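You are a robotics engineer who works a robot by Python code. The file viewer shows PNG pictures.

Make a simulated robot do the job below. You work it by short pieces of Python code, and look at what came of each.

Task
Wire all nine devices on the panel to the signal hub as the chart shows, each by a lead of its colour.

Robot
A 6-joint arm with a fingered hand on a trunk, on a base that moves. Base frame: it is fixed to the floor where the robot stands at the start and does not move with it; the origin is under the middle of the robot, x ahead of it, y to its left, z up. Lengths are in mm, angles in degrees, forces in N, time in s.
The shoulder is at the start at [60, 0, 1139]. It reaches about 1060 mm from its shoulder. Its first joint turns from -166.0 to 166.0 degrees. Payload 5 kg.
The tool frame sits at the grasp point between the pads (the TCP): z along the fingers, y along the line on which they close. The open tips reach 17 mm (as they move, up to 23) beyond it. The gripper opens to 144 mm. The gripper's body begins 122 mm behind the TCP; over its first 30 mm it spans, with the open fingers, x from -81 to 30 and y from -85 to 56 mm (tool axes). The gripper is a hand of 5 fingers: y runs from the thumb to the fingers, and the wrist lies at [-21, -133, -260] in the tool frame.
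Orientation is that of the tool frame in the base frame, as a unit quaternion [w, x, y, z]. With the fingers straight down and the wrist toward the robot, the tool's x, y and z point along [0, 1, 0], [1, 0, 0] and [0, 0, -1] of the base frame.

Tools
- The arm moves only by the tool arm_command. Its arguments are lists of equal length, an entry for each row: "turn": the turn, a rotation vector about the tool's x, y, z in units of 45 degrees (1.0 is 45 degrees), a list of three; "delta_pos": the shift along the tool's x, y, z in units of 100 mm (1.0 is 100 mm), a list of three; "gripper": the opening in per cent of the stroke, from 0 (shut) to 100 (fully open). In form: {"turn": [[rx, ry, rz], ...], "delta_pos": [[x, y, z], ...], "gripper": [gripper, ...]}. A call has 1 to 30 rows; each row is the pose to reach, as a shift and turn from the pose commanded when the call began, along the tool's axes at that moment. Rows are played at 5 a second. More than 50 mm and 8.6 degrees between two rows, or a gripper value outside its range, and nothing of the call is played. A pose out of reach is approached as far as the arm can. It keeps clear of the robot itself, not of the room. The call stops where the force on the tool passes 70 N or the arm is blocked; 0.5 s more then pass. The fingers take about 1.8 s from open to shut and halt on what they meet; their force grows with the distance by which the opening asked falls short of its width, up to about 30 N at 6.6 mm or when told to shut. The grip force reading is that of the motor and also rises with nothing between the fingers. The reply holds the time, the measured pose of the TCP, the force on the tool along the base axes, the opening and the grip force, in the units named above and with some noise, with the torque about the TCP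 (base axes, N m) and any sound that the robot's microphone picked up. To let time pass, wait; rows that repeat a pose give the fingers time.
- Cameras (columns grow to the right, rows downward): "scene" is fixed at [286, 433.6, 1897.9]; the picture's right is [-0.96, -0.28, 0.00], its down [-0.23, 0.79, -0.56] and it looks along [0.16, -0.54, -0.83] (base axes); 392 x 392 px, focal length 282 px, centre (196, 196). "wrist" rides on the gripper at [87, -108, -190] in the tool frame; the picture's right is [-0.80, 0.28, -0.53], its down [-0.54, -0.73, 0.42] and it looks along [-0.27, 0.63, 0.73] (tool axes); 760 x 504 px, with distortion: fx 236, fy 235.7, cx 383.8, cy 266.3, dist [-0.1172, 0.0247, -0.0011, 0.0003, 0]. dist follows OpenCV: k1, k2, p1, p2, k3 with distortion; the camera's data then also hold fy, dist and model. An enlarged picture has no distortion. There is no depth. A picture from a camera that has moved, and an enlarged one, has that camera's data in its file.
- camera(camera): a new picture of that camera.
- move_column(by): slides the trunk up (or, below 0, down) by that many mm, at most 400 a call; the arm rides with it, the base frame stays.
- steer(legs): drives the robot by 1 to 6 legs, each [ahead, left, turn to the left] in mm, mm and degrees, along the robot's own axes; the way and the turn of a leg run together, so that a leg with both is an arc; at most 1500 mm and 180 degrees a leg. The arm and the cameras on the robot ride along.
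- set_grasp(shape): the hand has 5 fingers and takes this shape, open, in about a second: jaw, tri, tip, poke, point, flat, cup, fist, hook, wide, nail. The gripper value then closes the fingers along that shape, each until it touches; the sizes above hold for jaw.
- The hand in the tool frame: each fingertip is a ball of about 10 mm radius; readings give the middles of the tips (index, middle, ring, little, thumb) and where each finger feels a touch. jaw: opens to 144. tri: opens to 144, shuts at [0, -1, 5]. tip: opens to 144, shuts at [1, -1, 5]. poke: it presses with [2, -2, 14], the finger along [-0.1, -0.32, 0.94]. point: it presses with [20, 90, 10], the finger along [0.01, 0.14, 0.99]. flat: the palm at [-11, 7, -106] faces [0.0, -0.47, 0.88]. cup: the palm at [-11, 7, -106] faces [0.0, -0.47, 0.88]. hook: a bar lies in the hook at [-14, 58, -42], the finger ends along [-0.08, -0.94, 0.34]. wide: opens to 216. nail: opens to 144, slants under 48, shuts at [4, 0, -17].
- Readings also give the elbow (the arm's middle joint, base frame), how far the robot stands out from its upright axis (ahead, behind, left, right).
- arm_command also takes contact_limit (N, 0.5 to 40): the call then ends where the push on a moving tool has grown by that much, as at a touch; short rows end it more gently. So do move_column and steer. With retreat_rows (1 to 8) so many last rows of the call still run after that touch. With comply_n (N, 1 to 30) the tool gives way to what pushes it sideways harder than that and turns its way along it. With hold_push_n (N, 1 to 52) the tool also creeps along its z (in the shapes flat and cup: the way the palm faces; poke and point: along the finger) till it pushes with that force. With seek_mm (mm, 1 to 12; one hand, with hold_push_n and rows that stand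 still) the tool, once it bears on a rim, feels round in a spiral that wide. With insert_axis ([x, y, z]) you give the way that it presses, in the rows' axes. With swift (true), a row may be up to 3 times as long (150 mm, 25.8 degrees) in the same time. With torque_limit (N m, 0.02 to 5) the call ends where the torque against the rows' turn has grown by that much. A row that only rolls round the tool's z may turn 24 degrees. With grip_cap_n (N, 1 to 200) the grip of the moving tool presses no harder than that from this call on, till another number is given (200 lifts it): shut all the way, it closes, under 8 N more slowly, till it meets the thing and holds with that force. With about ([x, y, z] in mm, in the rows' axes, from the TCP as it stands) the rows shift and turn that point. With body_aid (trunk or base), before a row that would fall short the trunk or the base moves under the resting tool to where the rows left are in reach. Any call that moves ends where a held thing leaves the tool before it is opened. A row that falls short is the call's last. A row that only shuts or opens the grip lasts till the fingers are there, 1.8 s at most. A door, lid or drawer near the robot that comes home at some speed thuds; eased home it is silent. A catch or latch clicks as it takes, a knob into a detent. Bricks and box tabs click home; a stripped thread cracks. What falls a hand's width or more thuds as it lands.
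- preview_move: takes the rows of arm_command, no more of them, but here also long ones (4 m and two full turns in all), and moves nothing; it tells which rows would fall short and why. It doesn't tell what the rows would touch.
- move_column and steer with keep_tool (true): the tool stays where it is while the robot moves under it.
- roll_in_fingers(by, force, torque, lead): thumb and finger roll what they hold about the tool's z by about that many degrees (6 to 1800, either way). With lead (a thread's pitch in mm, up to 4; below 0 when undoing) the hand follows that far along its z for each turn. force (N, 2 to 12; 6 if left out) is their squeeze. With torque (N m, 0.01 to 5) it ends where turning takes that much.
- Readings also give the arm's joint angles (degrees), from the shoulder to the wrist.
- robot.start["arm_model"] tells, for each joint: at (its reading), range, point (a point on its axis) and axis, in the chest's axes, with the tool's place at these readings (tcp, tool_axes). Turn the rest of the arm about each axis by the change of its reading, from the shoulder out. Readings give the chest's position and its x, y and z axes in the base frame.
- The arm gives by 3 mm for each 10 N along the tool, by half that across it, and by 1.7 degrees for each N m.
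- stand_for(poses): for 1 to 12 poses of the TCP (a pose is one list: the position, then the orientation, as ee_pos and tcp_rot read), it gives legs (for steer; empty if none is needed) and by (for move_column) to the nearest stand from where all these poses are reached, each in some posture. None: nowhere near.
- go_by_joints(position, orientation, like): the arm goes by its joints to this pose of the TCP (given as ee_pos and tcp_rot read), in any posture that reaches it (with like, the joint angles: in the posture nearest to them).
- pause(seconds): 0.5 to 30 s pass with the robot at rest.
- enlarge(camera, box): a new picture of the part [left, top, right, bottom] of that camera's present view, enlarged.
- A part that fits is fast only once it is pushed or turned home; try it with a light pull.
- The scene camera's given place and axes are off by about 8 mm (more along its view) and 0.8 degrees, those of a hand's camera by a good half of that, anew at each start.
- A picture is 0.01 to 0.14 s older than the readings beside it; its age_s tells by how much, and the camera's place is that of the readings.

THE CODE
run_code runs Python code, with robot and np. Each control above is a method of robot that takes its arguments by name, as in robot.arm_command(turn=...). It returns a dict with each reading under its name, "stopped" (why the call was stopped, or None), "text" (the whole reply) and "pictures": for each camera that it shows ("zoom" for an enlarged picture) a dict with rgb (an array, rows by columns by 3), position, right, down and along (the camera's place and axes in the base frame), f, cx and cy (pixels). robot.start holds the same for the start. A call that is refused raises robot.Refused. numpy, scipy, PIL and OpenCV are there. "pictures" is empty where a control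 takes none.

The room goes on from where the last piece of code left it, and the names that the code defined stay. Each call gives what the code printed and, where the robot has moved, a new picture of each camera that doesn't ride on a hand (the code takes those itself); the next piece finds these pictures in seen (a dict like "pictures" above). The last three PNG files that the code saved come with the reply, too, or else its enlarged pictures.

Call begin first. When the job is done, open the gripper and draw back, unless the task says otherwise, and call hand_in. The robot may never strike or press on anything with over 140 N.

Request:
begin()

```text
The code runs in /workdir/runs/start0.
clock: 0.0
ee_pos: [-24.5, -459.2, 1210.1]
tcp_rot: [0.0, 0.708, 0.706, 0.001]
contact_force: [-0.2, -0.8, -1.0]
torque: [0.0, -0.01, -0.02]
gripper_width: 143.6
gripper_force: 0.0
shape: jaw
fingertips: [[8.6, 81.0, 4.8], [-15.2, 82.2, 6.2], [-39.2, 82.9, 0.2], [-61.3, 80.0, -26.2], [0.1, -83.5, 2.3]]
joint angles: [114.3, 12.3, 0.0, 84.0, -8.8, 122.9, -155.9]
elbow: [13.4, -105.8, 1476.9]
trunk travel left (down, up): [-548.0, 42.0]
robot x, y, heading: [-2.1, -0.8, -0.1]
stands out: [319.0, 319.0, 319.0, 548.0]
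chest position: [-0.7, -1.1, 1138.8]
chest axes: [[1.0, 0.0, 0.0008], [0.0, 1.0, 0.0009], [-0.0008, -0.0009, 1.0]]
at 0 s; pictures: scene
```

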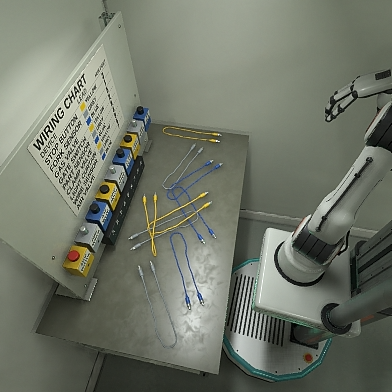

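```python
print(robot.start.keys())
for k,v in robot.start.items():
    if k!='pictures': print(k,v)
print({k:(v if k!='rgb' else v.shape) for k,v in robot.start['pictures']['scene'].items()})
r=robot.enlarge(camera='scene',box=[20,50,140,220])
r=robot.enlarge(camera='scene',box=[50,95,190,295])
r=robot.enlarge(camera='scene',box=[110,110,260,360])
```

```text
dict_keys(['stopped', 'text', 'clock', 'ee_pos', 'tcp_rot', 'contact_force', 'torque', 'gripper_width', 'gripper_force', 'shape', 'fingertips', 'joint angles', 'elbow', 'trunk travel left (down, up)', 'robot x, y, heading', 'stands out', 'chest position', 'chest axes', 'pictures', 'arm_model'])
stopped None
text clock: 0.0
ee_pos: [-24.5, -459.2, 1210.1]
tcp_rot: [0.0, 0.708, 0.706, 0.001]
contact_force: [-0.2, -0.8, -1.0]
torque: [0.0, -0.01, -0.02]
gripper_width: 143.6
gripper_force: 0.0
shape: jaw
fingertips: [[8.6, 81.0, 4.8], [-15.2, 82.2, 6.2], [-39.2, 82.9, 0.2], [-61.3, 80.0, -26.2], [0.1, -83.5, 2.3]]
joint angles: [114.3, 12.3, 0.0, 84.0, -8.8, 122.9, -155.9]
elbow: [13.4, -105.8, 1476.9]
trunk travel left (down, up): [-548.0, 42.0]
robot x, y, heading: [-2.1, -0.8, -0.1]
stands out: [319.0, 319.0, 319.0, 548.0]
chest position: [-0.7, -1.1, 1138.8]
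chest axes: [[1.0, 0.0, 0.0008], [0.0, 1.0, 0.0009], [-0.0008, -0.0009, 1.0]]
clock 0.0
ee_pos [-24.5, -459.2, 1210.1]
tcp_rot [0.0, 0.708, 0.706, 0.001]
contact_force [-0.2, -0.8, -1.0]
torque [0.0, -0.01, -0.02]
gripper_width 143.6
gripper_force 0.0
shape jaw
fingertips [[8.6, 81.0, 4.8], [-15.2, 82.2, 6.2], [-39.2, 82.9, 0.2], [-61.3, 80.0, -26.2], [0.1, -83.5, 2.3]]
joint angles [114.3, 12.3, 0.0, 84.0, -8.8, 122.9, -155.9]
elbow [13.4, -105.8, 1476.9]
trunk travel left (down, up) [-548.0, 42.0]
robot x, y, heading [-2.1, -0.8, -0.1]
stands out [319.0, 319.0, 319.0, 548.0]
chest position [-0.7, -1.1, 1138.8]
chest axes [[1.0, 0.0, 0.0008], [0.0, 1.0, 0.0009], [-0.0008, -0.0009, 1.0]]
arm_model {'at': [114.25, 12.26, 0.0, 84.02, -8.83, 122.94, -155.95], 'range': [[-164.0, 164.0], [-84.0, 118.0], [0.0, 0.0], [2.0, 147.0], [-164.0, 164.0], [-164.0, 164.0], [-172.0, 172.0]], 'point': [[60.8, 0.8, -171.4], [60.9, 1.0, 0.2], [51.8, -19.5, 103.9], [14.7, -102.1, 337.7], [-40.7, -225.0, 362.4], [-154.6, -477.8, 332.1], [-112.5, -477.9, 276.2]], 'axis': [[-0.0008, -0.0009, -1.0], [0.9117, -0.4108, -0.0004], [0.0, 0.0, 0.0], [0.9117, -0.4108, -0.0004], [-0.4084, -0.9064, -0.1083], [0.5818, -0.7917, -0.1866], [0.6013, -0.0016, -0.799]], 'slides': [False, False, False, False, False, False, False], 'tcp': [-21.4, -457.0, 71.8], 'tool_axes': [[0.0012, 1.0, -0.0011], [1.0, -0.0012, -0.0007], [-0.0007, -0.0011, -1.0]]}
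{'position': array([ 286. ,  433.6, 1897.9]), 'right': array([-0.9589, -0.2838,  0.    ]), 'down': array([-0.2347,  0.7929, -0.5624]), 'along': array([ 0.1596, -0.5393, -0.8269]), 'f': 281.9, 'cx': 196.0, 'cy': 196.0, 'age_s': 0.108, 'rgb': (392, 392, 3)}
at 0 s; pictures: 002_zoom.png, 003_zoom.png, 004_zoom.png
```

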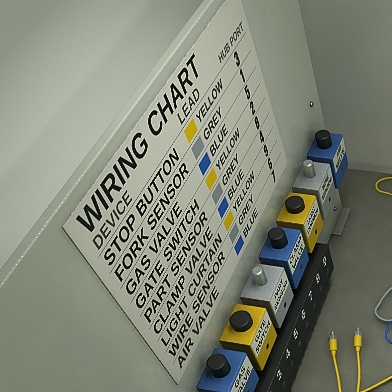

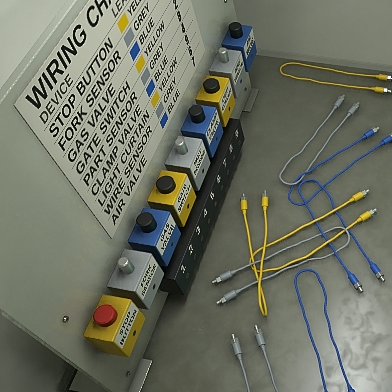

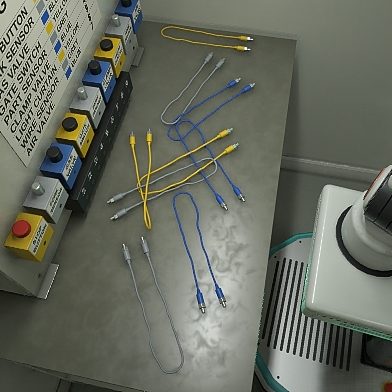

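```python
import cv2, os
from PIL import Image
from scipy.spatial.transform import Rotation as Rot
def save(rgb,name,scale=1):
    im=Image.fromarray(np.asarray(rgb).astype(np.uint8))
    if scale!=1: im=im.resize((int(im.width*scale),int(im.height*scale)),Image.LANCZOS)
    im.save(name)
def zoom(cam,box):
    return robot.enlarge(camera=cam,box=[int(b) for b in box])['pictures']['zoom']
a=zoom('scene',[60,60,125,125]); b=zoom('scene',[65,100,130,165])
save(np.hstack([a['rgb'],b['rgb']]),'a.png',1.5)
a=zoom('scene',[55,200,135,280]); b=zoom('scene',[90,140,160,210])
save(np.hstack([a['rgb'],b['rgb']]),'b.png',1.5)
r=robot.camera(camera='wrist'); w=r['pictures']['wrist']; print({k:(v if k!='rgb' else v.shape) for k,v in w.items()})
print({k:(v if k!='rgb' else v.shape) for k,v in a.items()})
save(w['rgb'],'c.png')
```

```text
{'position': array([-131.2, -370.7, 1398.6]), 'right': array([ 0.2802, -0.7976,  0.5341]), 'down': array([-0.7274, -0.5395, -0.424 ]), 'along': array([ 0.6264, -0.2698, -0.7314]), 'f': 236.0, 'cx': 383.8, 'cy': 266.3, 'fy': 235.7, 'dist': array([-0.1172,  0.0247, -0.0011,  0.0003,  0.    ]), 'model': 'radial', 'age_s': 0.033, 'rgb': (504, 760, 3)}
{'position': array([ 286. ,  433.6, 1897.9]), 'right': array([-0.9589, -0.2838,  0.    ]), 'down': array([-0.2347,  0.7929, -0.5624]), 'along': array([ 0.1596, -0.5393, -0.8269]), 'f': 1381.5, 'cx': 690.9, 'cy': -19.6, 'age_s': 0.108, 'rgb': (392, 392, 3)}
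at 0 s; pictures: a.png, b.png, c.png
```

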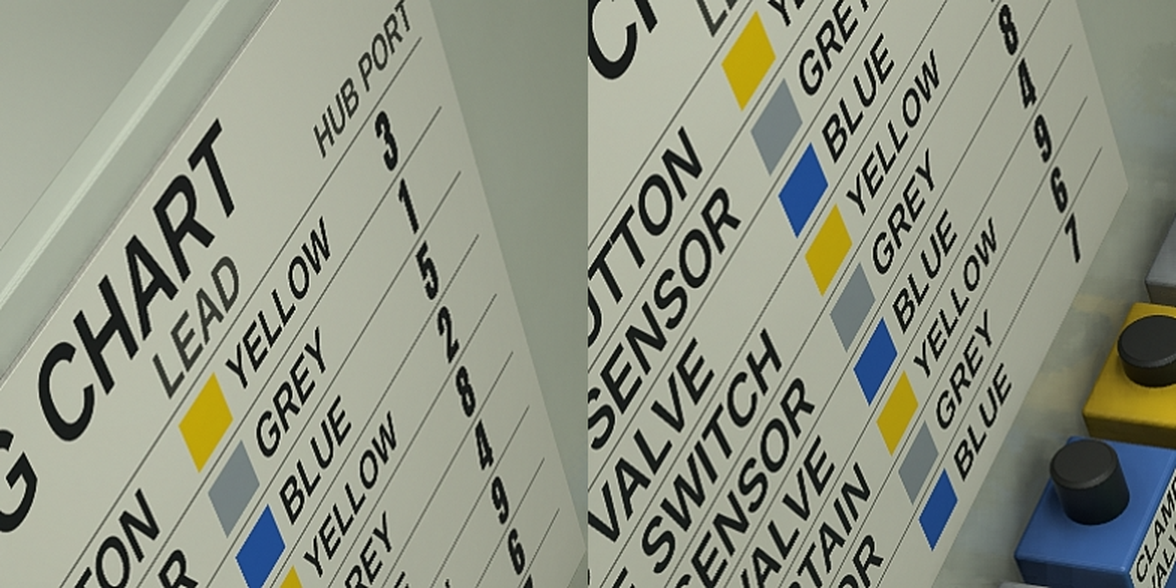

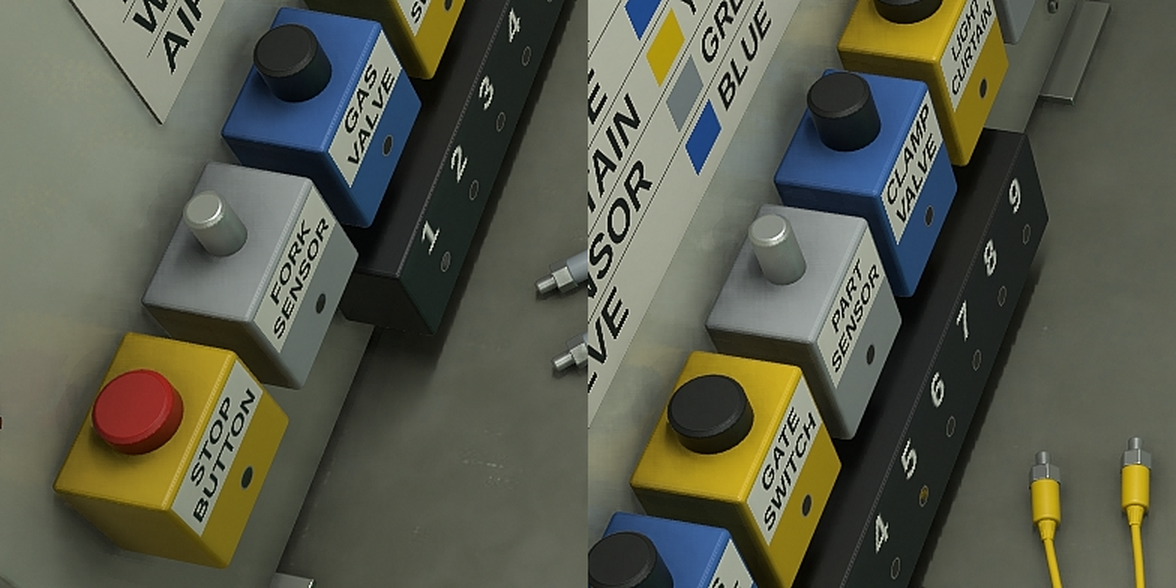

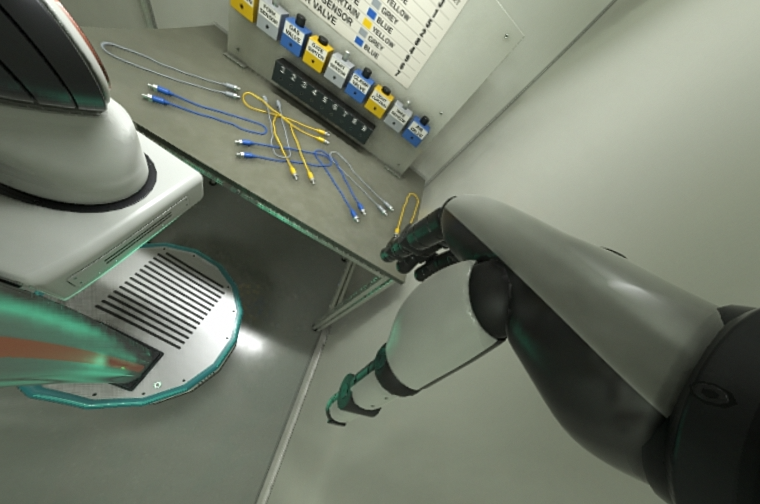

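```python
def ray(p,u,v):
    if 'dist' in p and p['dist'] is not None and np.any(np.array(p['dist'])!=0):
        K=np.array([[p['f'],0,p['cx']],[0,p.get('fy',p['f']),p['cy']],[0,0,1.]])
        xy=cv2.undistortPointsIter(np.array([[[u,v]]],float),K,np.array(p['dist'],float),None,None,(cv2.TERM_CRITERIA_COUNT|cv2.TERM_CRITERIA_EPS,100,1e-9))[0,0]
    else:
        xy=[(u-p['cx'])/p['f'],(v-p['cy'])/p.get('fy',p['f'])]
    d=np.array(p['right'])*xy[0]+np.array(p['down'])*xy[1]+np.array(p['along'])
    return np.array(p['position'],float),d/np.linalg.norm(d)
def proj(p,X):
    X=np.array(X,float)-p['position']
    x=X@p['right'];y=X@p['down'];z=X@p['along']
    x=x/z;y=y/z
    if 'dist' in p and p['dist'] is not None:
        k1,k2,p1,p2,k3=p['dist'];r2=x*x+y*y;c=1+k1*r2+k2*r2*r2+k3*r2**3
        x,y=x*c+2*p1*x*y+p2*(r2+2*x*x),y*c+p1*(r2+2*y*y)+2*p2*x*y
    return np.stack([x*p['f']+p['cx'],y*p.get('fy',p['f'])+p['cy']],-1)
def tri(obs):
    A=np.zeros((3,3));b=np.zeros(3);rs=[ray(*o) for o in obs]
    for o,d in rs:
        M=np.eye(3)-np.outer(d,d);A+=M;b+=M@o
    X=np.linalg.solve(A,b)
    return X,[round(float(np.linalg.norm(np.cross(X-o,d))),2) for o,d in rs]
def onz(p,u,v,z):
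    o,d=ray(p,u,v);return o+d*(z-o[2])/d[2]
np.set_printoptions(precision=2,suppress=True,linewidth=160)
s1=zoom('scene',[55,200,135,280]); s2=zoom('scene',[90,140,160,210])
w1=zoom('wrist',[220,0,340,120]); w2=zoom('wrist',[320,50,440,170])
print({k:(v if k!='rgb' else v.shape) for k,v in w1.items()})
save(w1['rgb'],'a.png',1.5);save(w2['rgb'],'b.png',1.5)
```

```text
{'position': array([-131.2, -370.7, 1398.6]), 'right': array([ 0.28, -0.8 ,  0.53]), 'down': array([-0.73, -0.54, -0.42]), 'along': array([ 0.63, -0.27, -0.73]), 'f': 771.0, 'cx': 765.4, 'cy': 1006.5, 'age_s': 0.033, 'rgb': (505, 760, 3)}
at 0 s; pictures: a.png, b.png
```

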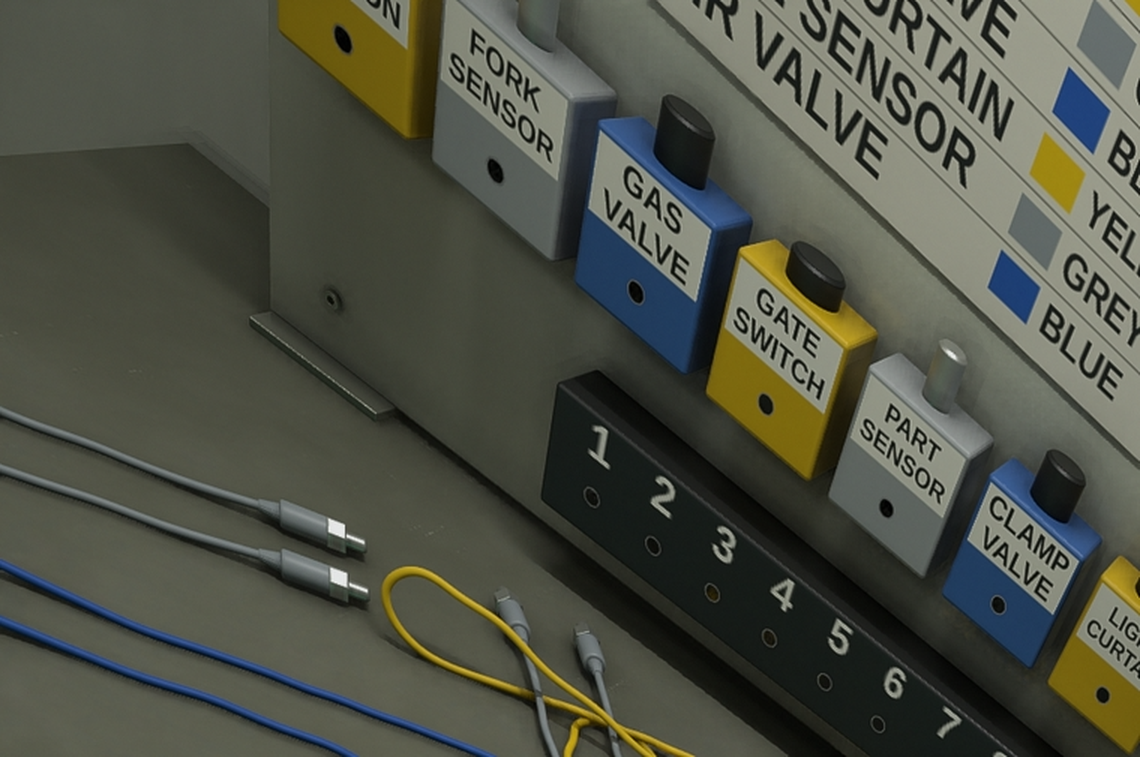

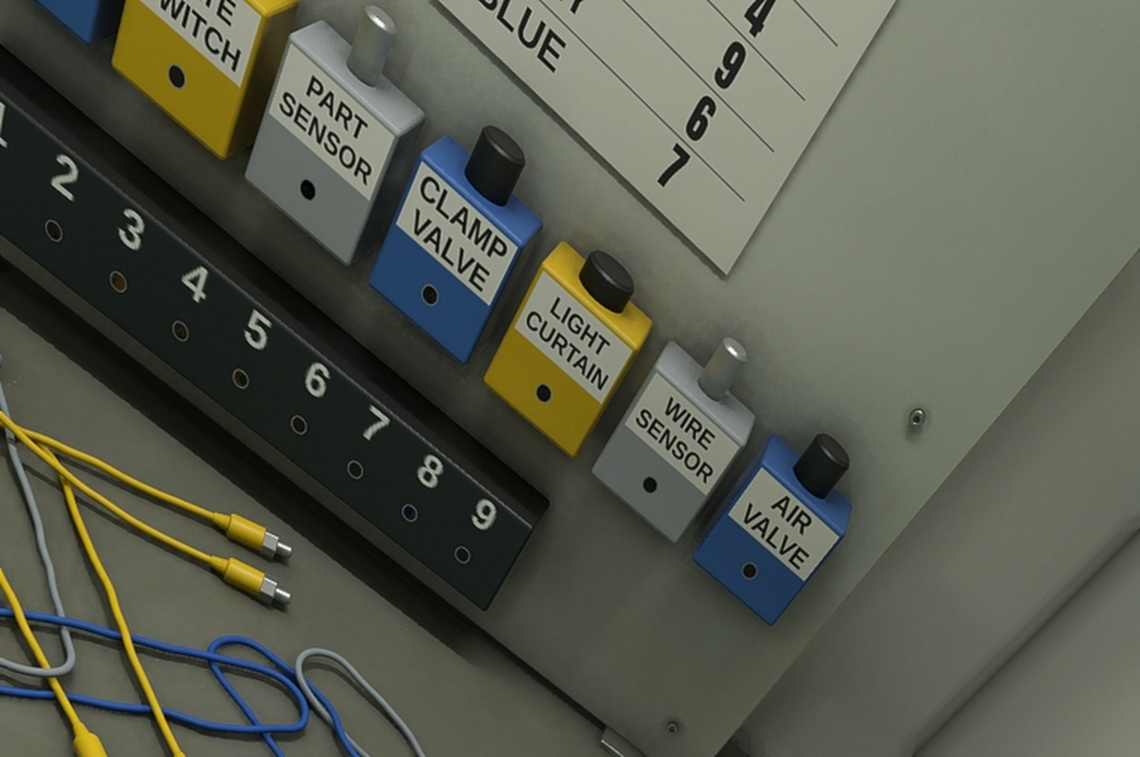

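```python
def T(p,u,v,s=1.5): return (p,(u+.5)/s-.5,(v+.5)/s-.5)
pts={'stop':[T(s1,247,477),T(w1,343,39)],'fork':[T(s1,321,303),T(w1,495,170)],'gas':[T(s1,388,146),T(w1,637,292)],
'gate':[T(s2,807-588,505),T(w1,766,404)],'part':[T(s2,870-588,354),T(w1,886,508)],'clamp':[T(s2,929-588,216),T(w1,998,605)],'light':[T(s2,983-588,88),T(w1,1103,694)],
'h1':[T(s1,445,262),T(w1,592,497)],'h2':[T(s1,474,190),T(w1,653,546)],'h5':[T(s2,924-588,496),T(w1,824,682)],'h9':[T(s2,1026-588,234),T(w2,462,554)],
'ytip1':[T(s2,1043-588,452),T(w2,291,553)],'ytip2':[T(s2,1136-588,438),T(w2,291,598)],'ybase1':[T(s2,1048-588,520),T(w2,226,523)],
'boxtop':[T(s1,308,178),T(w1,570,99)]}
for k,v in pts.items(): print(k,*tri(v))
sc=robot.start['pictures']['scene']
for uv in [(33,333),(218,375),(249,133),(150,123)]:
    print(uv,onz(sc,*uv,750),onz(sc,*uv,800))
```

```text
stop [ 697.06  224.38 1053.07] [1.56, 1.56]
fork [ 704.14  143.5  1052.81] [0.68, 0.68]
gas [ 711.85   62.33 1052.05] [0.4, 0.4]
gate [ 719.12  -18.81 1051.76] [0.89, 0.89]
part [ 726.92  -99.89 1051.19] [1.92, 1.92]
clamp [ 734.49 -181.29 1050.46] [2.57, 2.57]
light [ 742.19 -262.74 1050.51] [3.07, 3.07]
h1 [709.9   66.34 938.84] [0.04, 0.04]
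h2 [713.15  24.56 938.65] [0.55, 0.55]
h5 [724.47 -99.85 937.73] [1.93, 1.93]
h9 [ 740.26 -266.25  936.87] [3.44, 3.44]
ytip1 [ 702.22 -174.61  878.65] [3.24, 3.24]
ytip2 [ 658.33 -195.85  880.16] [3.21, 3.21]
ybase1 [ 683.12 -135.59  878.27] [3.92, 3.92]
boxtop [ 710.41  110.74 1104.5 ] [0.94, 0.94]
(33, 333) [912.   444.18 750.  ] [884.73 443.72 800.  ]
(218, 375) [223.7  377.39 750.  ] [226.41 379.84 800.  ]
(249, 133) [ 338.01 -826.67  750.  ] [ 335.74 -771.78  800.  ]
(150, 123) [ 920.98 -743.04  750.  ] [ 893.32 -691.78  800.  ]
at 0 s; pictures: none, as the robot has not moved
```

```python
import time
for sh in ['tri','nail','tip']:
    t=time.time()
    r=robot.set_grasp(shape=sh); print(sh,r['gripper_width'],r['fingertips'])
    for g in [25,10]:
        r=robot.arm_command(turn=[[0,0,0]]*2,delta_pos=[[0,0,0]]*2,gripper=[g]*2)
        print(g,r['gripper_width'],r['fingertips'],r['clock'])
    print(time.time()-t)
    z=r['pictures']; print(z.keys())
    a=zoom('scene',[310,60,392,142]); w=robot.camera(camera='wrist')['pictures']['wrist']
    save(np.hstack([cv2.resize(a['rgb'],(504,504)),w['rgb']]),sh+'.png')
print(r['text'])
```

```text
tri 142.5 [[11.9, 81.2, 4.8], [-13.4, 81.7, 6.0], [-35.8, -10.2, -76.4], [-52.1, -13.4, -80.0], [0.1, -83.5, 2.3]]
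25 34.4 [[13.2, 28.3, 6.5], [-13.6, 28.2, 5.9], [-35.5, -10.0, -78.3], [-52.3, -12.2, -87.8], [-0.2, -29.3, 4.2]] 4.2
10 14.5 [[13.0, 17.2, 6.9], [-13.0, 17.0, 6.3], [-35.5, -10.0, -78.3], [-50.8, -11.9, -88.0], [0.1, -19.6, 3.5]] 5.5
3.141186237335205
dict_keys([])
nail 132.9 [[1.3, 74.8, 5.3], [-12.4, -6.1, -62.0], [-35.5, -10.0, -78.3], [-52.2, -12.7, -88.0], [-0.9, -82.0, 2.6]]
25 37.5 [[2.9, 29.9, -16.4], [-11.6, -4.5, -67.3], [-35.5, -10.0, -78.3], [-52.2, -12.7, -88.0], [2.8, -30.1, -18.1]] 8.9
10 13.1 [[3.5, 17.1, -15.7], [-12.9, -5.2, -66.0], [-34.5, -10.0, -78.2], [-52.2, -12.7, -88.0], [3.1, -16.5, -18.2]] 10.6
2.8843319416046143
dict_keys([])
tip 132.3 [[0.0, 79.5, 5.3], [-12.9, -5.2, -66.0], [-35.9, -9.7, -78.9], [-51.9, -11.7, -86.9], [0.7, -80.0, 3.8]]
25 36.4 [[0.6, 26.8, 6.1], [-12.4, -4.5, -67.2], [-35.9, -10.1, -78.6], [-52.3, -12.2, -87.3], [0.2, -30.7, 2.8]] 13.8
10 15.8 [[1.5, 15.7, 5.6], [-12.4, -4.5, -67.2], [-34.6, -10.4, -77.9], [-52.3, -12.2, -87.3], [-0.1, -18.5, 3.4]] 15.3
2.76068377494812
dict_keys([])
clock: 15.3
ee_pos: [-22.6, -460.0, 1209.8]
tcp_rot: [0.0, 0.708, 0.706, 0.002]
contact_force: [0.0, 0.2, 0.2]
mean force: [0.12, 0.07, 0.15]
torque: [-0.02, 0.0, 0.02]
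gripper_width: 15.8
gripper_force: 0.2
shape: tip
fingertips: [[1.5, 15.7, 5.6], [-12.4, -4.5, -67.2], [-34.6, -10.4, -77.9], [-52.3, -12.2, -87.3], [-0.1, -18.5, 3.4]]
joint angles: [114.2, 12.1, 0.0, 84.2, -8.8, 123.0, -155.9]
elbow: [13.3, -102.5, 1477.0]
joints allow a turn about the tool's z of: [240.0, -10.0]
trunk travel left (down, up): [-548.0, 42.0]
robot x, y, heading: [-2.1, -0.8, -0.1]
stands out: [319.0, 319.0, 319.0, 547.0]
chest position: [-0.8, -1.1, 1138.8]
chest axes: [[1.0, 0.0, 0.0009], [0.0, 1.0, 0.0009], [-0.0009, -0.0009, 1.0]]
at 15 s; pictures: scene, tri.png, nail.png, tip.png
```

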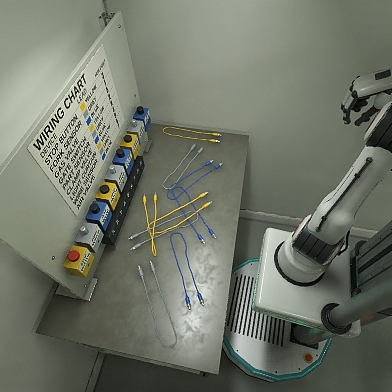

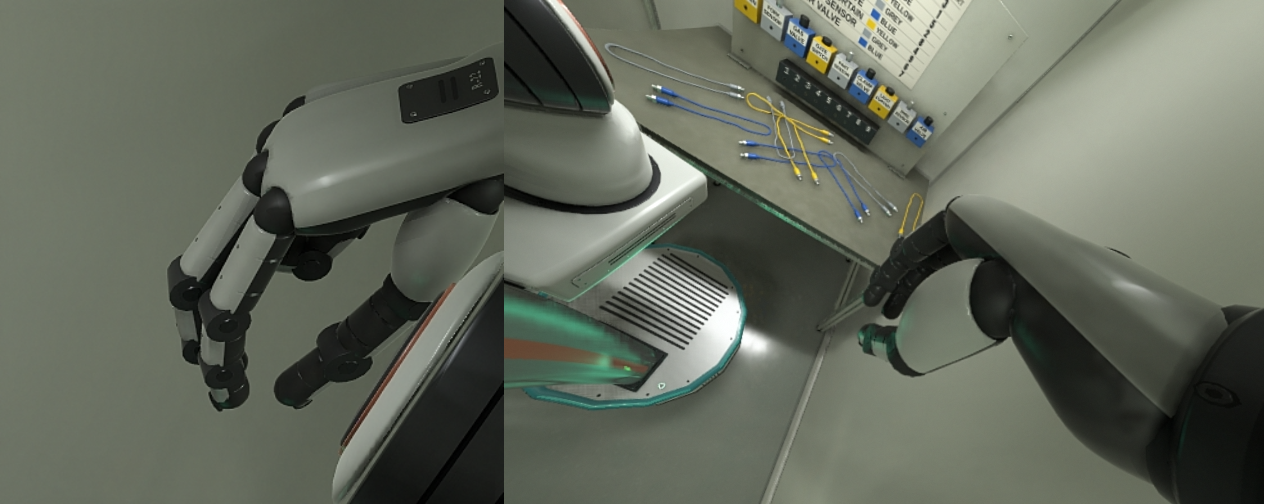

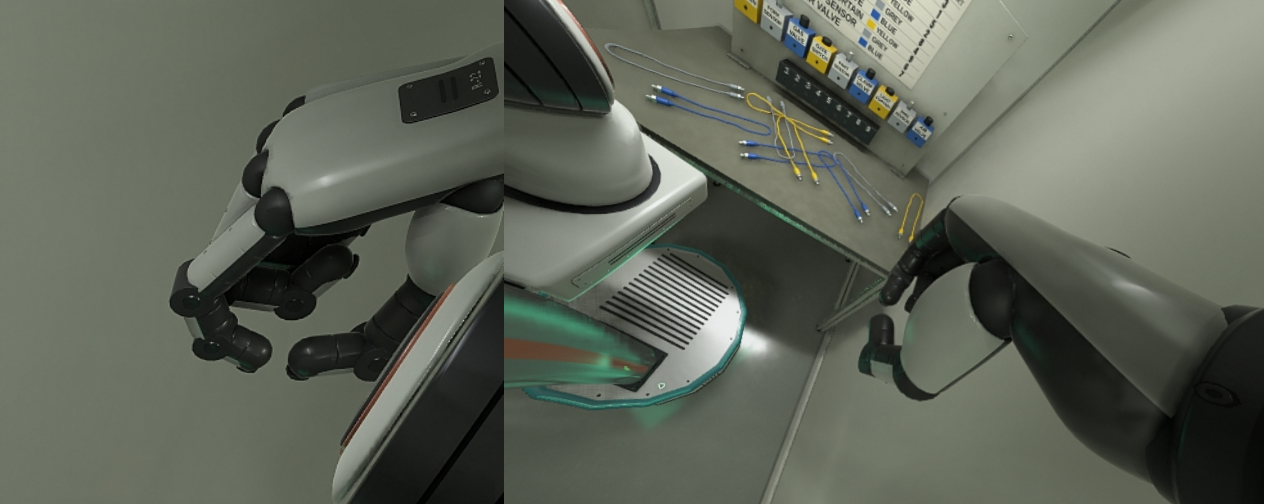

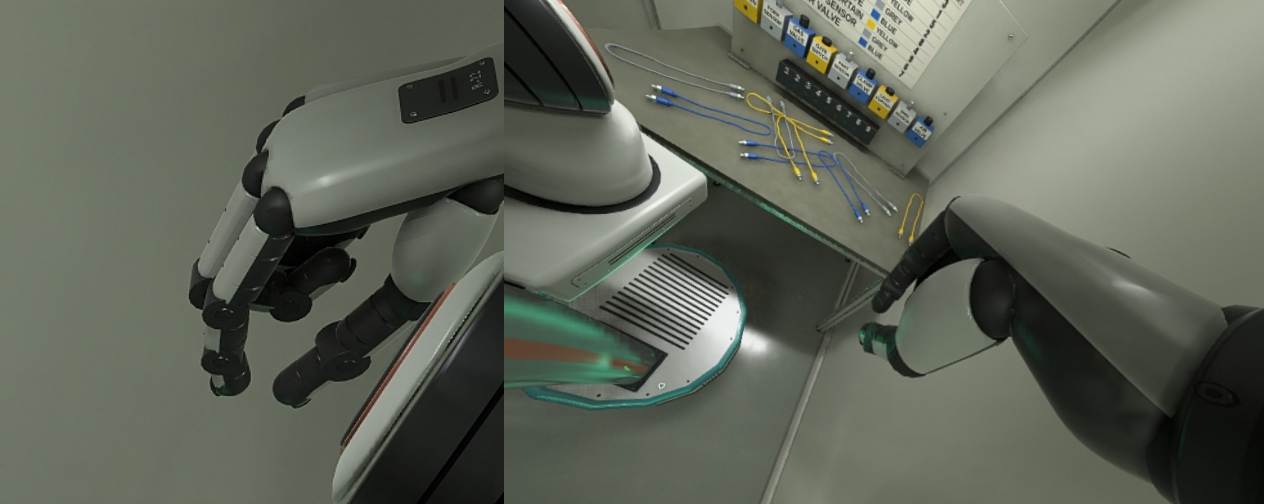

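```python
from scipy.optimize import least_squares
AM=robot.start['arm_model']
JI=[0,1,3,4,5,6]
Q0=np.array(AM['at'])[JI]; JP=np.array(AM['point'])[JI]; JA=np.array(AM['axis'])[JI]; JA/=np.linalg.norm(JA,axis=1)[:,None]
JR=np.array(AM['range'])[JI]
R0=np.array(AM['tool_axes']).T; P0=np.array(AM['tcp'])
def q2R(q): return Rot.from_quat([q[1],q[2],q[3],q[0]]).as_matrix()
def R2q(R):
    x,y,z,w=Rot.from_matrix(R).as_quat(); return [float(w),float(x),float(y),float(z)]
def fk(q,pts=False):
    R=np.eye(3);t=np.zeros(3);L=[]
    for i in range(6):
        L.append(R@JP[i]+t)
        Ri=cv2.Rodrigues(JA[i]*np.radians(q[i]-Q0[i]))[0]
        t=t+R@(JP[i]-Ri@JP[i]);R=R@Ri
    if pts: return R@P0+t,R@R0,np.array(L)
    return R@P0+t,R@R0
S={'r':r}
def chest():
    r=S['r'];return np.array(r['chest position']),np.array(r['chest axes']).T
def qnow(): return np.array(S['r']['joint angles'])[JI]
def ik(p,R,q0,ch=None):
    cp,cR=ch or chest()
    pl=cR.T@(np.array(p)-cp);Rl=cR.T@R
    def f(q):
        a,b=fk(q);return np.r_[a-pl,200*cv2.Rodrigues(b@Rl.T)[0].ravel()]
    s=least_squares(f,np.clip(q0,JR[:,0]+.01,JR[:,1]-.01),bounds=(JR[:,0],JR[:,1]),max_nfev=60)
    return s.x,np.linalg.norm(s.fun)
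def ikall(p,R,ch=None):
    out=[]
    az=-np.degrees(np.arctan2(p[1],p[0]-60))
    for q4 in (-120,-40,40,120):
        for q5 in (-80,80):
            for q6 in (-110,0,110):
                q,e=ik(p,R,[az,30,70,q4,q5,q6],ch)
                if e<1 and not any(np.abs(q-o).max()<2 for o in out): out.append(q)
    return out
def Rgr(yaw,th,roll=0):
    "tool orientation: plug axis horizontal at azimuth yaw; tool leans back by th; roll about the plug axis"
    a=np.array([np.cos(np.radians(yaw)),np.sin(np.radians(yaw)),0]);up=np.array([0,0,1.]);t=np.radians(th)
    x=a*np.cos(t)+up*np.sin(t);z=a*np.sin(t)-up*np.cos(t);y=np.cross(z,x)
    return Rot.from_rotvec(a*np.radians(roll)).as_matrix()@np.stack([x,y,z],1)
print(fk(qnow()),chest())
for p,yaw in [((690,224,1052),5),((730,-420,1052),5),((690,60,938),5),((720,-266,938),5)]:
    print(p,yaw,ikall(p,Rgr(yaw,32)))
for yaw in range(-180,180,30):
    print(yaw,ikall((480,-150,880),Rgr(yaw,32)))
```

```text
(array([ -20.22, -456.01,   72.19]), array([[ 0.,  1.,  0.],
       [ 1., -0.,  0.],
       [ 0.,  0., -1.]])) (array([  -0.8,   -1.1, 1138.8]), array([[ 1.,  0., -0.],
       [ 0.,  1., -0.],
       [ 0.,  0.,  1.]]))
(690, 224, 1052) 5 [array([-36.58,  28.17,  91.8 , -75.32,  80.21, 134.19]), array([-36.56,  28.16,  91.83, 150.35, -80.19,  -0.12])]
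(730, -420, 1052) 5 [array([ 30.86,  29.6 ,  89.59, -49.54,  23.56,  95.  ]), array([ 30.87,  29.59,  89.62, 142.34, -23.53, -73.08])]
(690, 60, 938) 5 [array([-21.2 ,  27.86, 111.55, -84.45,  55.99, 155.24]), array([-21.17,  27.86, 111.57, 125.3 , -55.97,   5.02])]
(720, -266, 938) 5 [array([ 16.55,  29.97, 108.01, -97.48,  27.61, 153.59]), array([ 16.57,  29.97, 108.02,  96.51, -27.59, -12.4 ])]
-180 [array([  26.18,   52.19,   78.13, -121.72, -113.92,  105.15]), array([  26.19,   52.2 ,   78.1 ,  -16.86,  113.95, -149.98])]
-150 [array([  16.77,   53.3 ,   76.04, -132.6 , -120.84,   93.78]), array([  16.77,   53.31,   76.01,  -35.39,  120.86, -169.  ])]
-120 [array([   7.56,   49.01,   84.17, -151.48, -114.44,   74.68])]
-90 []
-60 [array([ -6.46,  31.14, 118.04, 159.7 , -79.61,  40.39])]
-30 [array([ -7.05,  21.11, 136.85, 126.94, -60.59,  33.85])]
0 []
30 []
60 [array([ 43.92,  17.54, 143.45, -55.86, -43.12,  81.31]), array([  43.96,   17.54,  143.47,  101.76,   43.14, -121.08])]
90 [array([ 46.84,  27.13, 125.58, -91.29, -57.86,  98.17]), array([  46.87,   27.13,  125.57,   57.77,   57.87, -112.74])]
120 [array([  42.58,   37.23,  106.52, -107.82,  -77.39,  106.15]), array([  42.6 ,   37.23,  106.5 ,   28.48,   77.41, -117.52])]
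150 [array([  35.1 ,   46.18,   89.54, -115.69,  -97.43,  108.39]), array([  35.11,   46.19,   89.51,    4.95,   97.46, -130.95])]
at 15 s; pictures: none, as the robot has not moved
```

```python
def pose(r=None):
    r=r or S['r'];return np.array(r['ee_pos'],float),q2R(r['tcp_rot'])
def upd(r):
    S['r']=r
    if r.get('stopped'): print('STOPPED:',r['stopped'])
    return r
S['g']=10
def q7(q): return [float(q[0]),float(q[1]),0.0]+[float(x) for x in q[2:]]
def goj(p,R,like=None):
    kw={}
    if like is not None: kw['like']=q7(like)
    r=robot.go_by_joints(position=[float(x) for x in p],orientation=R2q(R),**kw)
    S['cmd']=(np.array(p,float),R.copy())
    return upd(r)
def fkw(q,pts=False):
    cp,cR=chest();o=fk(q,pts)
    if pts: return cR@o[0]+cp,cR@o[1],o[2]@cR.T+cp
    return cR@o[0]+cp,cR@o[1]
CAMP=np.array([87,-108,-190.])
for p,yaw,th in [((480,-150,1150),5,20),((520,100,1150),5,20),((520,-350,1150),5,20),((520,-150,1150),40,10),((450,-150,1200),90,0)]:
    print(p,yaw,th,ikall(p,Rgr(yaw,th)))
print(qnow())
```

```text
(480, -150, 1150) 5 20 [array([  5.04, -22.71, 131.23, -59.57,  62.8 ,  90.34]), array([  5.07, -22.72, 131.26, 154.37, -62.77, -55.72])]
(520, 100, 1150) 5 20 [array([-33.35,  -4.88, 115.47, -70.01,  92.2 , 110.42])]
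(520, -350, 1150) 5 20 [array([ 33.69,  -4.62, 115.19, -41.73,  41.07,  67.61]), array([ 33.7 ,  -4.63, 115.22, 159.48, -41.04, -91.18])]
(520, -150, 1150) 40 10 [array([ 15.57, -17.18, 124.67, -32.95,  44.54,  38.99])]
(450, -150, 1200) 90 0 [array([  33.69,  -23.19,  121.35, -138.57,  -61.4 ,  152.72]), array([ 33.71, -23.18, 121.32,   8.34,  61.43, -60.38])]
[ 114.2   12.1   84.2   -8.8  123.  -155.9]
at 15 s; pictures: none, as the robot has not moved
```

```python
p=(500,-350,1200);R=Rgr(5,20)
qt,e=ik(p,R,[33,-5,115,-42,41,68]);print(qt,e)
for s in np.linspace(0,1,9):
    a,b=fkw(qnow()*(1-s)+qt*s);print(a,a+b@CAMP)
r=goj(p,R,qt);print(r['text'])
def wr():
    r=robot.camera(camera='wrist');return r['pictures']['wrist']
w=wr();save(w['rgb'],'a.png',1.5)
```

```text
[ 35.31  -8.92 112.36 -37.98  47.61  58.08] 2.454202677763894e-13
[ -21.08 -457.18 1210.56] [-129.28 -370.24 1400.47]
[  23.75 -444.73 1194.  ] [ -31.79 -379.03 1412.93]
[  70.96 -436.5  1182.85] [  68.96 -381.64 1411.59]
[ 123.49 -432.23 1174.03] [ 166.21 -377.78 1398.84]
[ 183.28 -430.29 1166.91] [ 255.59 -368.37 1382.02]
[ 251.78 -427.39 1163.26] [ 335.8  -353.06 1370.02]
[ 329.42 -417.96 1166.08] [ 406.41 -328.91 1369.74]
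[ 414.14 -394.6  1178.03] [ 465.14 -292.   1383.47]
[ 500. -350. 1200.] [ 507.29 -240.95 1408.3 ]
clock: 21.6
ee_pos: [502.9, -349.9, 1201.5]
tcp_rot: [-0.009, 0.984, 0.044, 0.174]
contact_force: [-0.1, -0.3, 0.3]
torque: [0.03, 0.04, 0.01]
gripper_width: 16.0
gripper_force: 0.0
shape: tip
fingertips: [[0.9, 17.4, 5.1], [-12.4, -4.5, -67.2], [-34.6, -10.4, -77.9], [-52.3, -12.2, -87.3], [-0.1, -18.5, 3.4]]
joint angles: [35.2, -8.8, 0.0, 112.2, -37.9, 47.7, 58.0]
elbow: [45.5, 6.7, 1496.4]
trunk travel left (down, up): [-548.0, 42.0]
robot x, y, heading: [-2.1, -0.8, -0.1]
stands out: [519.0, 319.0, 319.0, 415.0]
chest position: [-0.6, -0.2, 1138.1]
chest axes: [[1.0, 0.0, -0.0004], [0.0, 1.0, 0.0002], [0.0004, -0.0002, 1.0]]
at 22 s; pictures: scene, a.png
```

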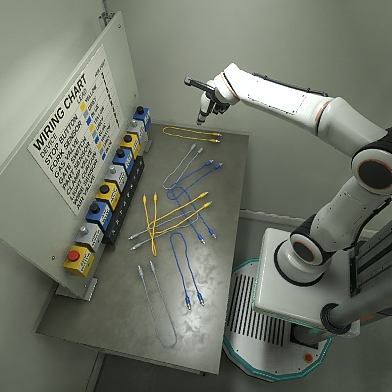

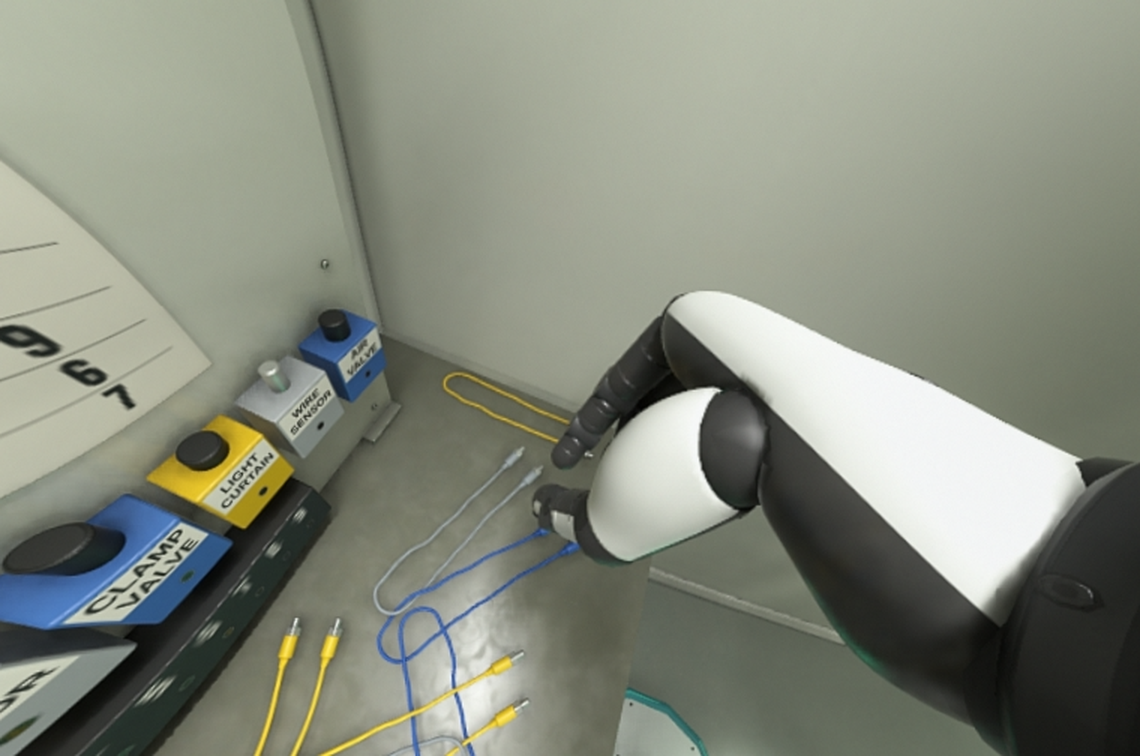

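```python
a=zoom('scene',[175,58,250,133])
im=cv2.resize(a['rgb'],(980,980),interpolation=cv2.INTER_CUBIC)
p,R=pose()
for X in [CAMP,[0,0,0],[-21,-133,-260],[0,17,5],[0,-18,3]]:
    u=(proj(a,p+R@np.array(X,float))+.5)*2.5-.5
    cv2.circle(im,(int(u[0]),int(u[1])),5,(255,0,0),-1)
save(im,'a.png')
```

```text
at 22 s; pictures: a.png
```

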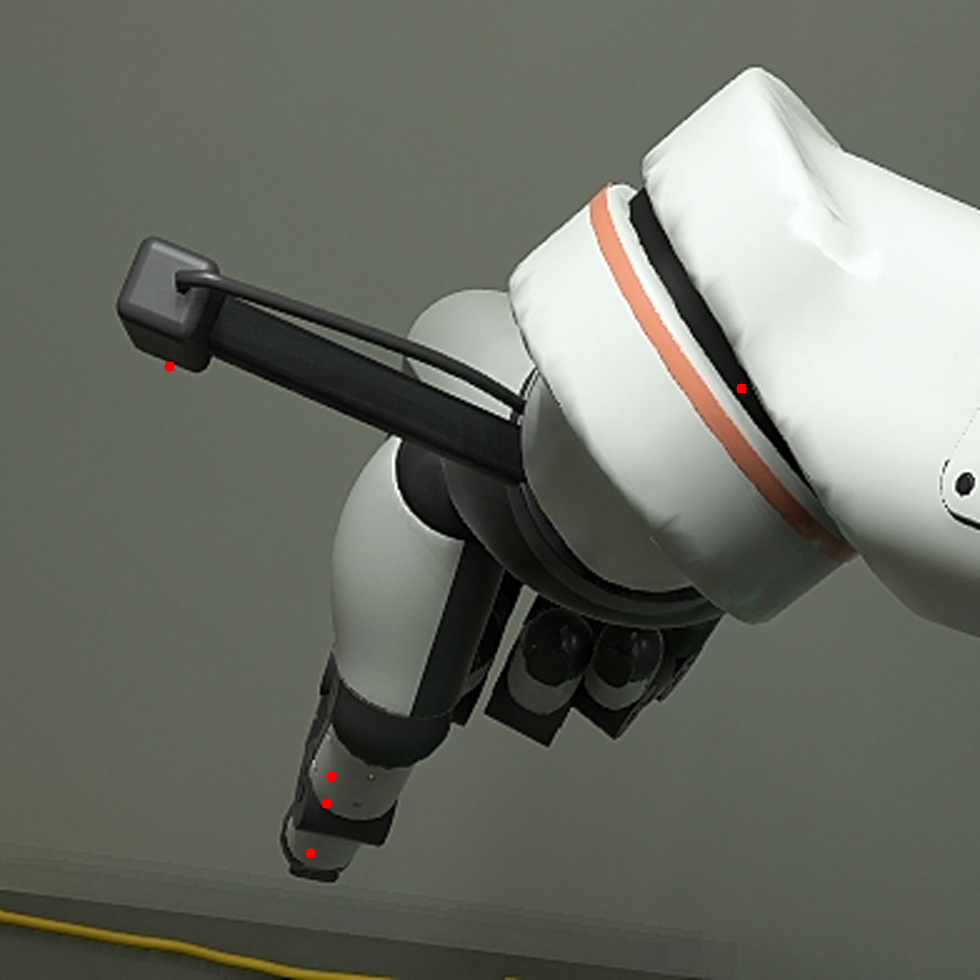

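```python
r=robot.camera(camera='wrist');print(r.keys());print(r['text'])
for i in range(4):
    w=wr();print(w['position'],np.array(w['along'])*100,w['age_s'])
for i in range(8):
    r=upd(robot.pause(seconds=0.5));w=wr();p,R=pose()
    print(r['ee_pos'],r['tcp_rot'],r['joint angles'],r['chest position'],w['position'],np.array(w['along'])*100,R.T@(w['position']-p))
print(S['cmd'][0],R2q(S['cmd'][1]))
```

```text
dict_keys(['stopped', 'text', 'taken', 'pictures'])
taken
[ 509.4 -240.5 1408. ] [  5.59 -62.36 -77.97] 0.045
[ 509.4 -240.5 1408. ] [  5.59 -62.36 -77.97] 0.045
[ 509.4 -240.5 1408. ] [  5.59 -62.36 -77.97] 0.045
[ 509.4 -240.5 1408. ] [  5.59 -62.36 -77.97] 0.045
[502.6, -349.7, 1201.3] [-0.009, 0.984, 0.044, 0.174] [35.2, -8.9, 0.0, 112.2, -37.9, 47.7, 58.0] [-0.6, -0.2, 1138.1] [ 509.1 -240.3 1407.9] [  5.61 -62.35 -77.97] [  86.08 -108.87 -188.23]
[502.6, -349.7, 1201.2] [-0.009, 0.984, 0.044, 0.174] [35.2, -8.9, 0.0, 112.2, -37.9, 47.7, 58.0] [-0.6, -0.2, 1138.1] [ 509.1 -240.3 1407.8] [  5.61 -62.36 -77.97] [  86.08 -108.87 -188.23]
[502.6, -349.7, 1201.2] [-0.009, 0.984, 0.044, 0.174] [35.2, -8.9, 0.0, 112.3, -37.9, 47.7, 58.0] [-0.6, -0.2, 1138.1] [ 509.1 -240.3 1407.8] [  5.61 -62.36 -77.97] [  86.08 -108.87 -188.23]
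[502.6, -349.7, 1201.2] [-0.009, 0.984, 0.044, 0.174] [35.2, -8.9, 0.0, 112.3, -37.9, 47.7, 58.0] [-0.6, -0.2, 1138.1] [ 509.1 -240.3 1407.8] [  5.61 -62.36 -77.97] [  86.08 -108.87 -188.23]
[502.6, -349.7, 1201.2] [-0.009, 0.984, 0.044, 0.174] [35.2, -8.9, 0.0, 112.3, -37.9, 47.7, 58.0] [-0.6, -0.2, 1138.1] [ 509.1 -240.3 1407.8] [  5.61 -62.36 -77.97] [  86.08 -108.87 -188.23]
[502.6, -349.7, 1201.2] [-0.009, 0.984, 0.044, 0.174] [35.2, -8.9, 0.0, 112.2, -37.9, 47.7, 58.0] [-0.6, -0.2, 1138.1] [ 509.1 -240.3 1407.8] [  5.62 -62.36 -77.97] [  86.08 -108.87 -188.23]
[502.6, -349.7, 1201.2] [-0.009, 0.984, 0.044, 0.174] [35.2, -8.9, 0.0, 112.3, -37.9, 47.7, 58.0] [-0.6, -0.2, 1138.1] [ 509.1 -240.3 1407.8] [  5.61 -62.36 -77.97] [  86.08 -108.87 -188.23]
[502.6, -349.7, 1201.2] [-0.009, 0.984, 0.044, 0.174] [35.2, -8.9, 0.0, 112.2, -37.9, 47.7, 58.0] [-0.6, -0.2, 1138.1] [ 509.1 -240.3 1407.8] [  5.61 -62.36 -77.97] [  86.08 -108.87 -188.23]
[ 500. -350. 1200.] [-0.007574427126938521, 0.9838704342468718, 0.04295671085902564, 0.17348290307907718]
at 26 s; pictures: scene
```

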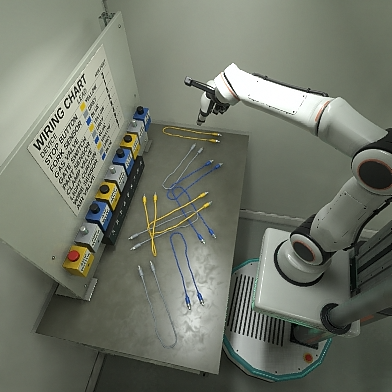

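```python
def rows_to(p,R,p0,R0_,step=30,astep=6,n=None):
    d=R0_.T@(np.array(p,float)-p0);rv=np.degrees(Rot.from_matrix(R0_.T@R).as_rotvec())
    n=n or max(1,int(np.ceil(max(np.linalg.norm(d)/step,np.linalg.norm(rv)/astep))))
    return [list(rv*(i+1)/n/45) for i in range(n)],[list(d*(i+1)/n/100) for i in range(n)]
def ac(t,d,g=None,**kw):
    if g is None: g=[S['g']]*len(t)
    elif np.isscalar(g): g=[g]*len(t)
    r=robot.arm_command(turn=[[float(x) for x in a] for a in t],delta_pos=[[float(x) for x in a] for a in d],gripper=[float(x) for x in g],**kw)
    S['g']=g[-1]
    return upd(r)
def lin(p,R=None,step=30,astep=6,g=None,hold=0,**kw):
    p0,R0_=pose()
    if R is None: R=R0_
    t,d=rows_to(p,R,p0,R0_,step,astep)
    if len(t)+hold>30: t,d=rows_to(p,R,p0,R0_,n=30-hold)
    t+=[t[-1]]*hold;d+=[d[-1]]*hold
    return ac(t,d,g,**kw)
def rel(dw,step=30,g=None,hold=0,**kw):
    p0,R0_=pose();return lin(p0+np.array(dw,float),R0_,step=step,g=g,hold=hold,**kw)
def pathok(p,R,n=12,verbose=False):
    p0,R0_=pose();q=qnow();rv=Rot.from_matrix(R0_.T@R).as_rotvec();worst=0;jump=0
    for i in range(1,n+1):
        s=i/n;q2,e=ik(p0+(np.array(p)-p0)*s,R0_@Rot.from_rotvec(rv*s).as_matrix(),q)
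        worst=max(worst,e);jump=max(jump,np.abs(q2-q).max());q=q2
        if verbose: print(q,round(e,1))
    return worst,jump,q
# panel frame
AL=np.radians(5.4)
N=np.array([np.cos(AL),np.sin(AL),0]);E=np.array([np.sin(AL),-np.cos(AL),0]);UP=np.array([0,0,1.])
DEV=['stop','fork','gas','gate','part','clamp','light','wire','air']
SK={}
for i,n in enumerate(DEV): SK[n]=np.array([726.9,-99.9,1051.2])+E*81.5*(i-4)
for i in range(1,10): SK[i]=np.array([725,-99.9,937.7])+E*41.7*(i-5)
def rect(pic,o,e1,e2,half=(20,20),res=0.1):
    a=np.arange(-half[0],half[0]+1e-6,res);b=np.arange(-half[1],half[1]+1e-6,res)
    X=o+a[None,:,None]*e1+b[:,None,None]*e2
    uv=proj(pic,X).astype(np.float32)
    return cv2.remap(pic['rgb'],uv[...,0],uv[...,1],cv2.INTER_CUBIC)
def zat(w,X,cam='wrist',k=1.0):
    u,v=proj(w,X)
    hw,hh=(63*k,42*k) if cam=='wrist' else (33*k,33*k)
    W,H=(760,504) if cam=='wrist' else (392,392)
    u=np.clip(u,hw,W-hw);v=np.clip(v,hh,H-hh)
    return zoom(cam,[u-hw,v-hh,u+hw,v+hh])
p=(560,-200,1100);R=Rgr(35,50)
print(pathok(p,R,verbose=True))
```

```text
[ 35.82  -9.98 114.71 -32.52  43.    55.92] 0.0
[ 36.29 -11.14 117.59 -26.92  38.22  53.51] 0.0
[ 36.8  -12.08 120.37 -20.34  33.55  49.88] 0.0
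[ 37.33 -12.78 123.03 -12.32  29.1   44.53] 0.0
[ 37.87 -13.22 125.56  -2.23  25.04  36.73] 0.0
[ 38.41 -13.38 127.97  10.74  21.65  25.57] 0.0
[ 38.93 -13.23 130.23  27.03  19.37  10.36] 0.0
[ 39.41 -12.75 132.32  45.58  18.71  -8.08] 0.0
[ 39.85 -11.91 134.24  63.4   19.9  -26.89] 0.0
[ 40.22 -10.7  135.96  77.76  22.73 -43.24] 0.0
[ 40.51  -9.1  137.45  88.1   26.73 -56.35] 0.0
[ 40.71  -7.11 138.7   95.15  31.51 -66.77] 0.0
(np.float64(7.083027717907739e-12), np.float64(18.802024314883305), array([ 40.71,  -7.11, 138.7 ,  95.15,  31.51, -66.77]))
at 26 s; pictures: none, as the robot has not moved
```

```python
HS=np.array([[0,17,5,10],[0,-18,3,10],[5,30,-50,14],[15,45,-100,18],[5,-40,-30,14],[10,-55,-90,25],[-15,45,-45,13],[-40,40,-50,13],[-62,35,-60,13],[-65,30,-120,20],[-50,-50,-170,30],[-21,-133,-260,55],[90,-114,-197,20]],float)
ZT=870.
def clear(q):
    p,R,L=fkw(q,True)
    P=np.vstack([p+HS[:,:3]@R.T,L[3:],(L[3]+L[4])/2]);rad=np.r_[HS[:,3],[65]*4]
    tab=(P[:,2]-rad-ZT)
    d=(SK[5]-P)@N
    pan=np.where(P[:,2]-rad<1140,d,d+45)-rad
    return round(tab.min()),round(pan.min())
def jpath(qa,qb,n=12):
    c=np.array([clear(qa+(qb-qa)*s) for s in np.linspace(0,1,n+1)]);return c.min(0)
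def best(p,R):
    sols=ikall(p,R)
    if not sols: return None
    q=qnow();return min(sols,key=lambda s:np.abs(s-q).max()+0.2*np.abs(s-q).sum())
def gob(p,R,mt=60,mp=40):
    q=best(p,R)
    if q is None: print('no IK');return None
    c=jpath(qnow(),q)
    if c[0]<mt or c[1]<mp: print('path too close',c,q);return None
    return goj(p,R,q)
def findsock(z,X,n):
    im=rect(z,X,E,-UP,(16,16),0.1);g=cv2.cvtColor(im,cv2.COLOR_RGB2GRAY).astype(np.float32)
    return im
r=gob((590,-300,1080),Rgr(5,50));print(r['ee_pos'],r['joint angles'])
w=wr();save(w['rgb'],'a.png',1.5)
ims=[]
for n in ['part','clamp','light','wire','air',5,7,9]:
    z=zat(w,SK[n]);ims.append(findsock(z,SK[n],n))
save(np.vstack([np.hstack(ims[:4]),np.hstack(ims[4:])]),'b.png')
```

```text
[589.3, -299.8, 1079.8] [31.4, 0.0, 0.0, 134.7, 32.1, -17.2, 44.8]
at 29 s; pictures: scene, a.png, b.png
```

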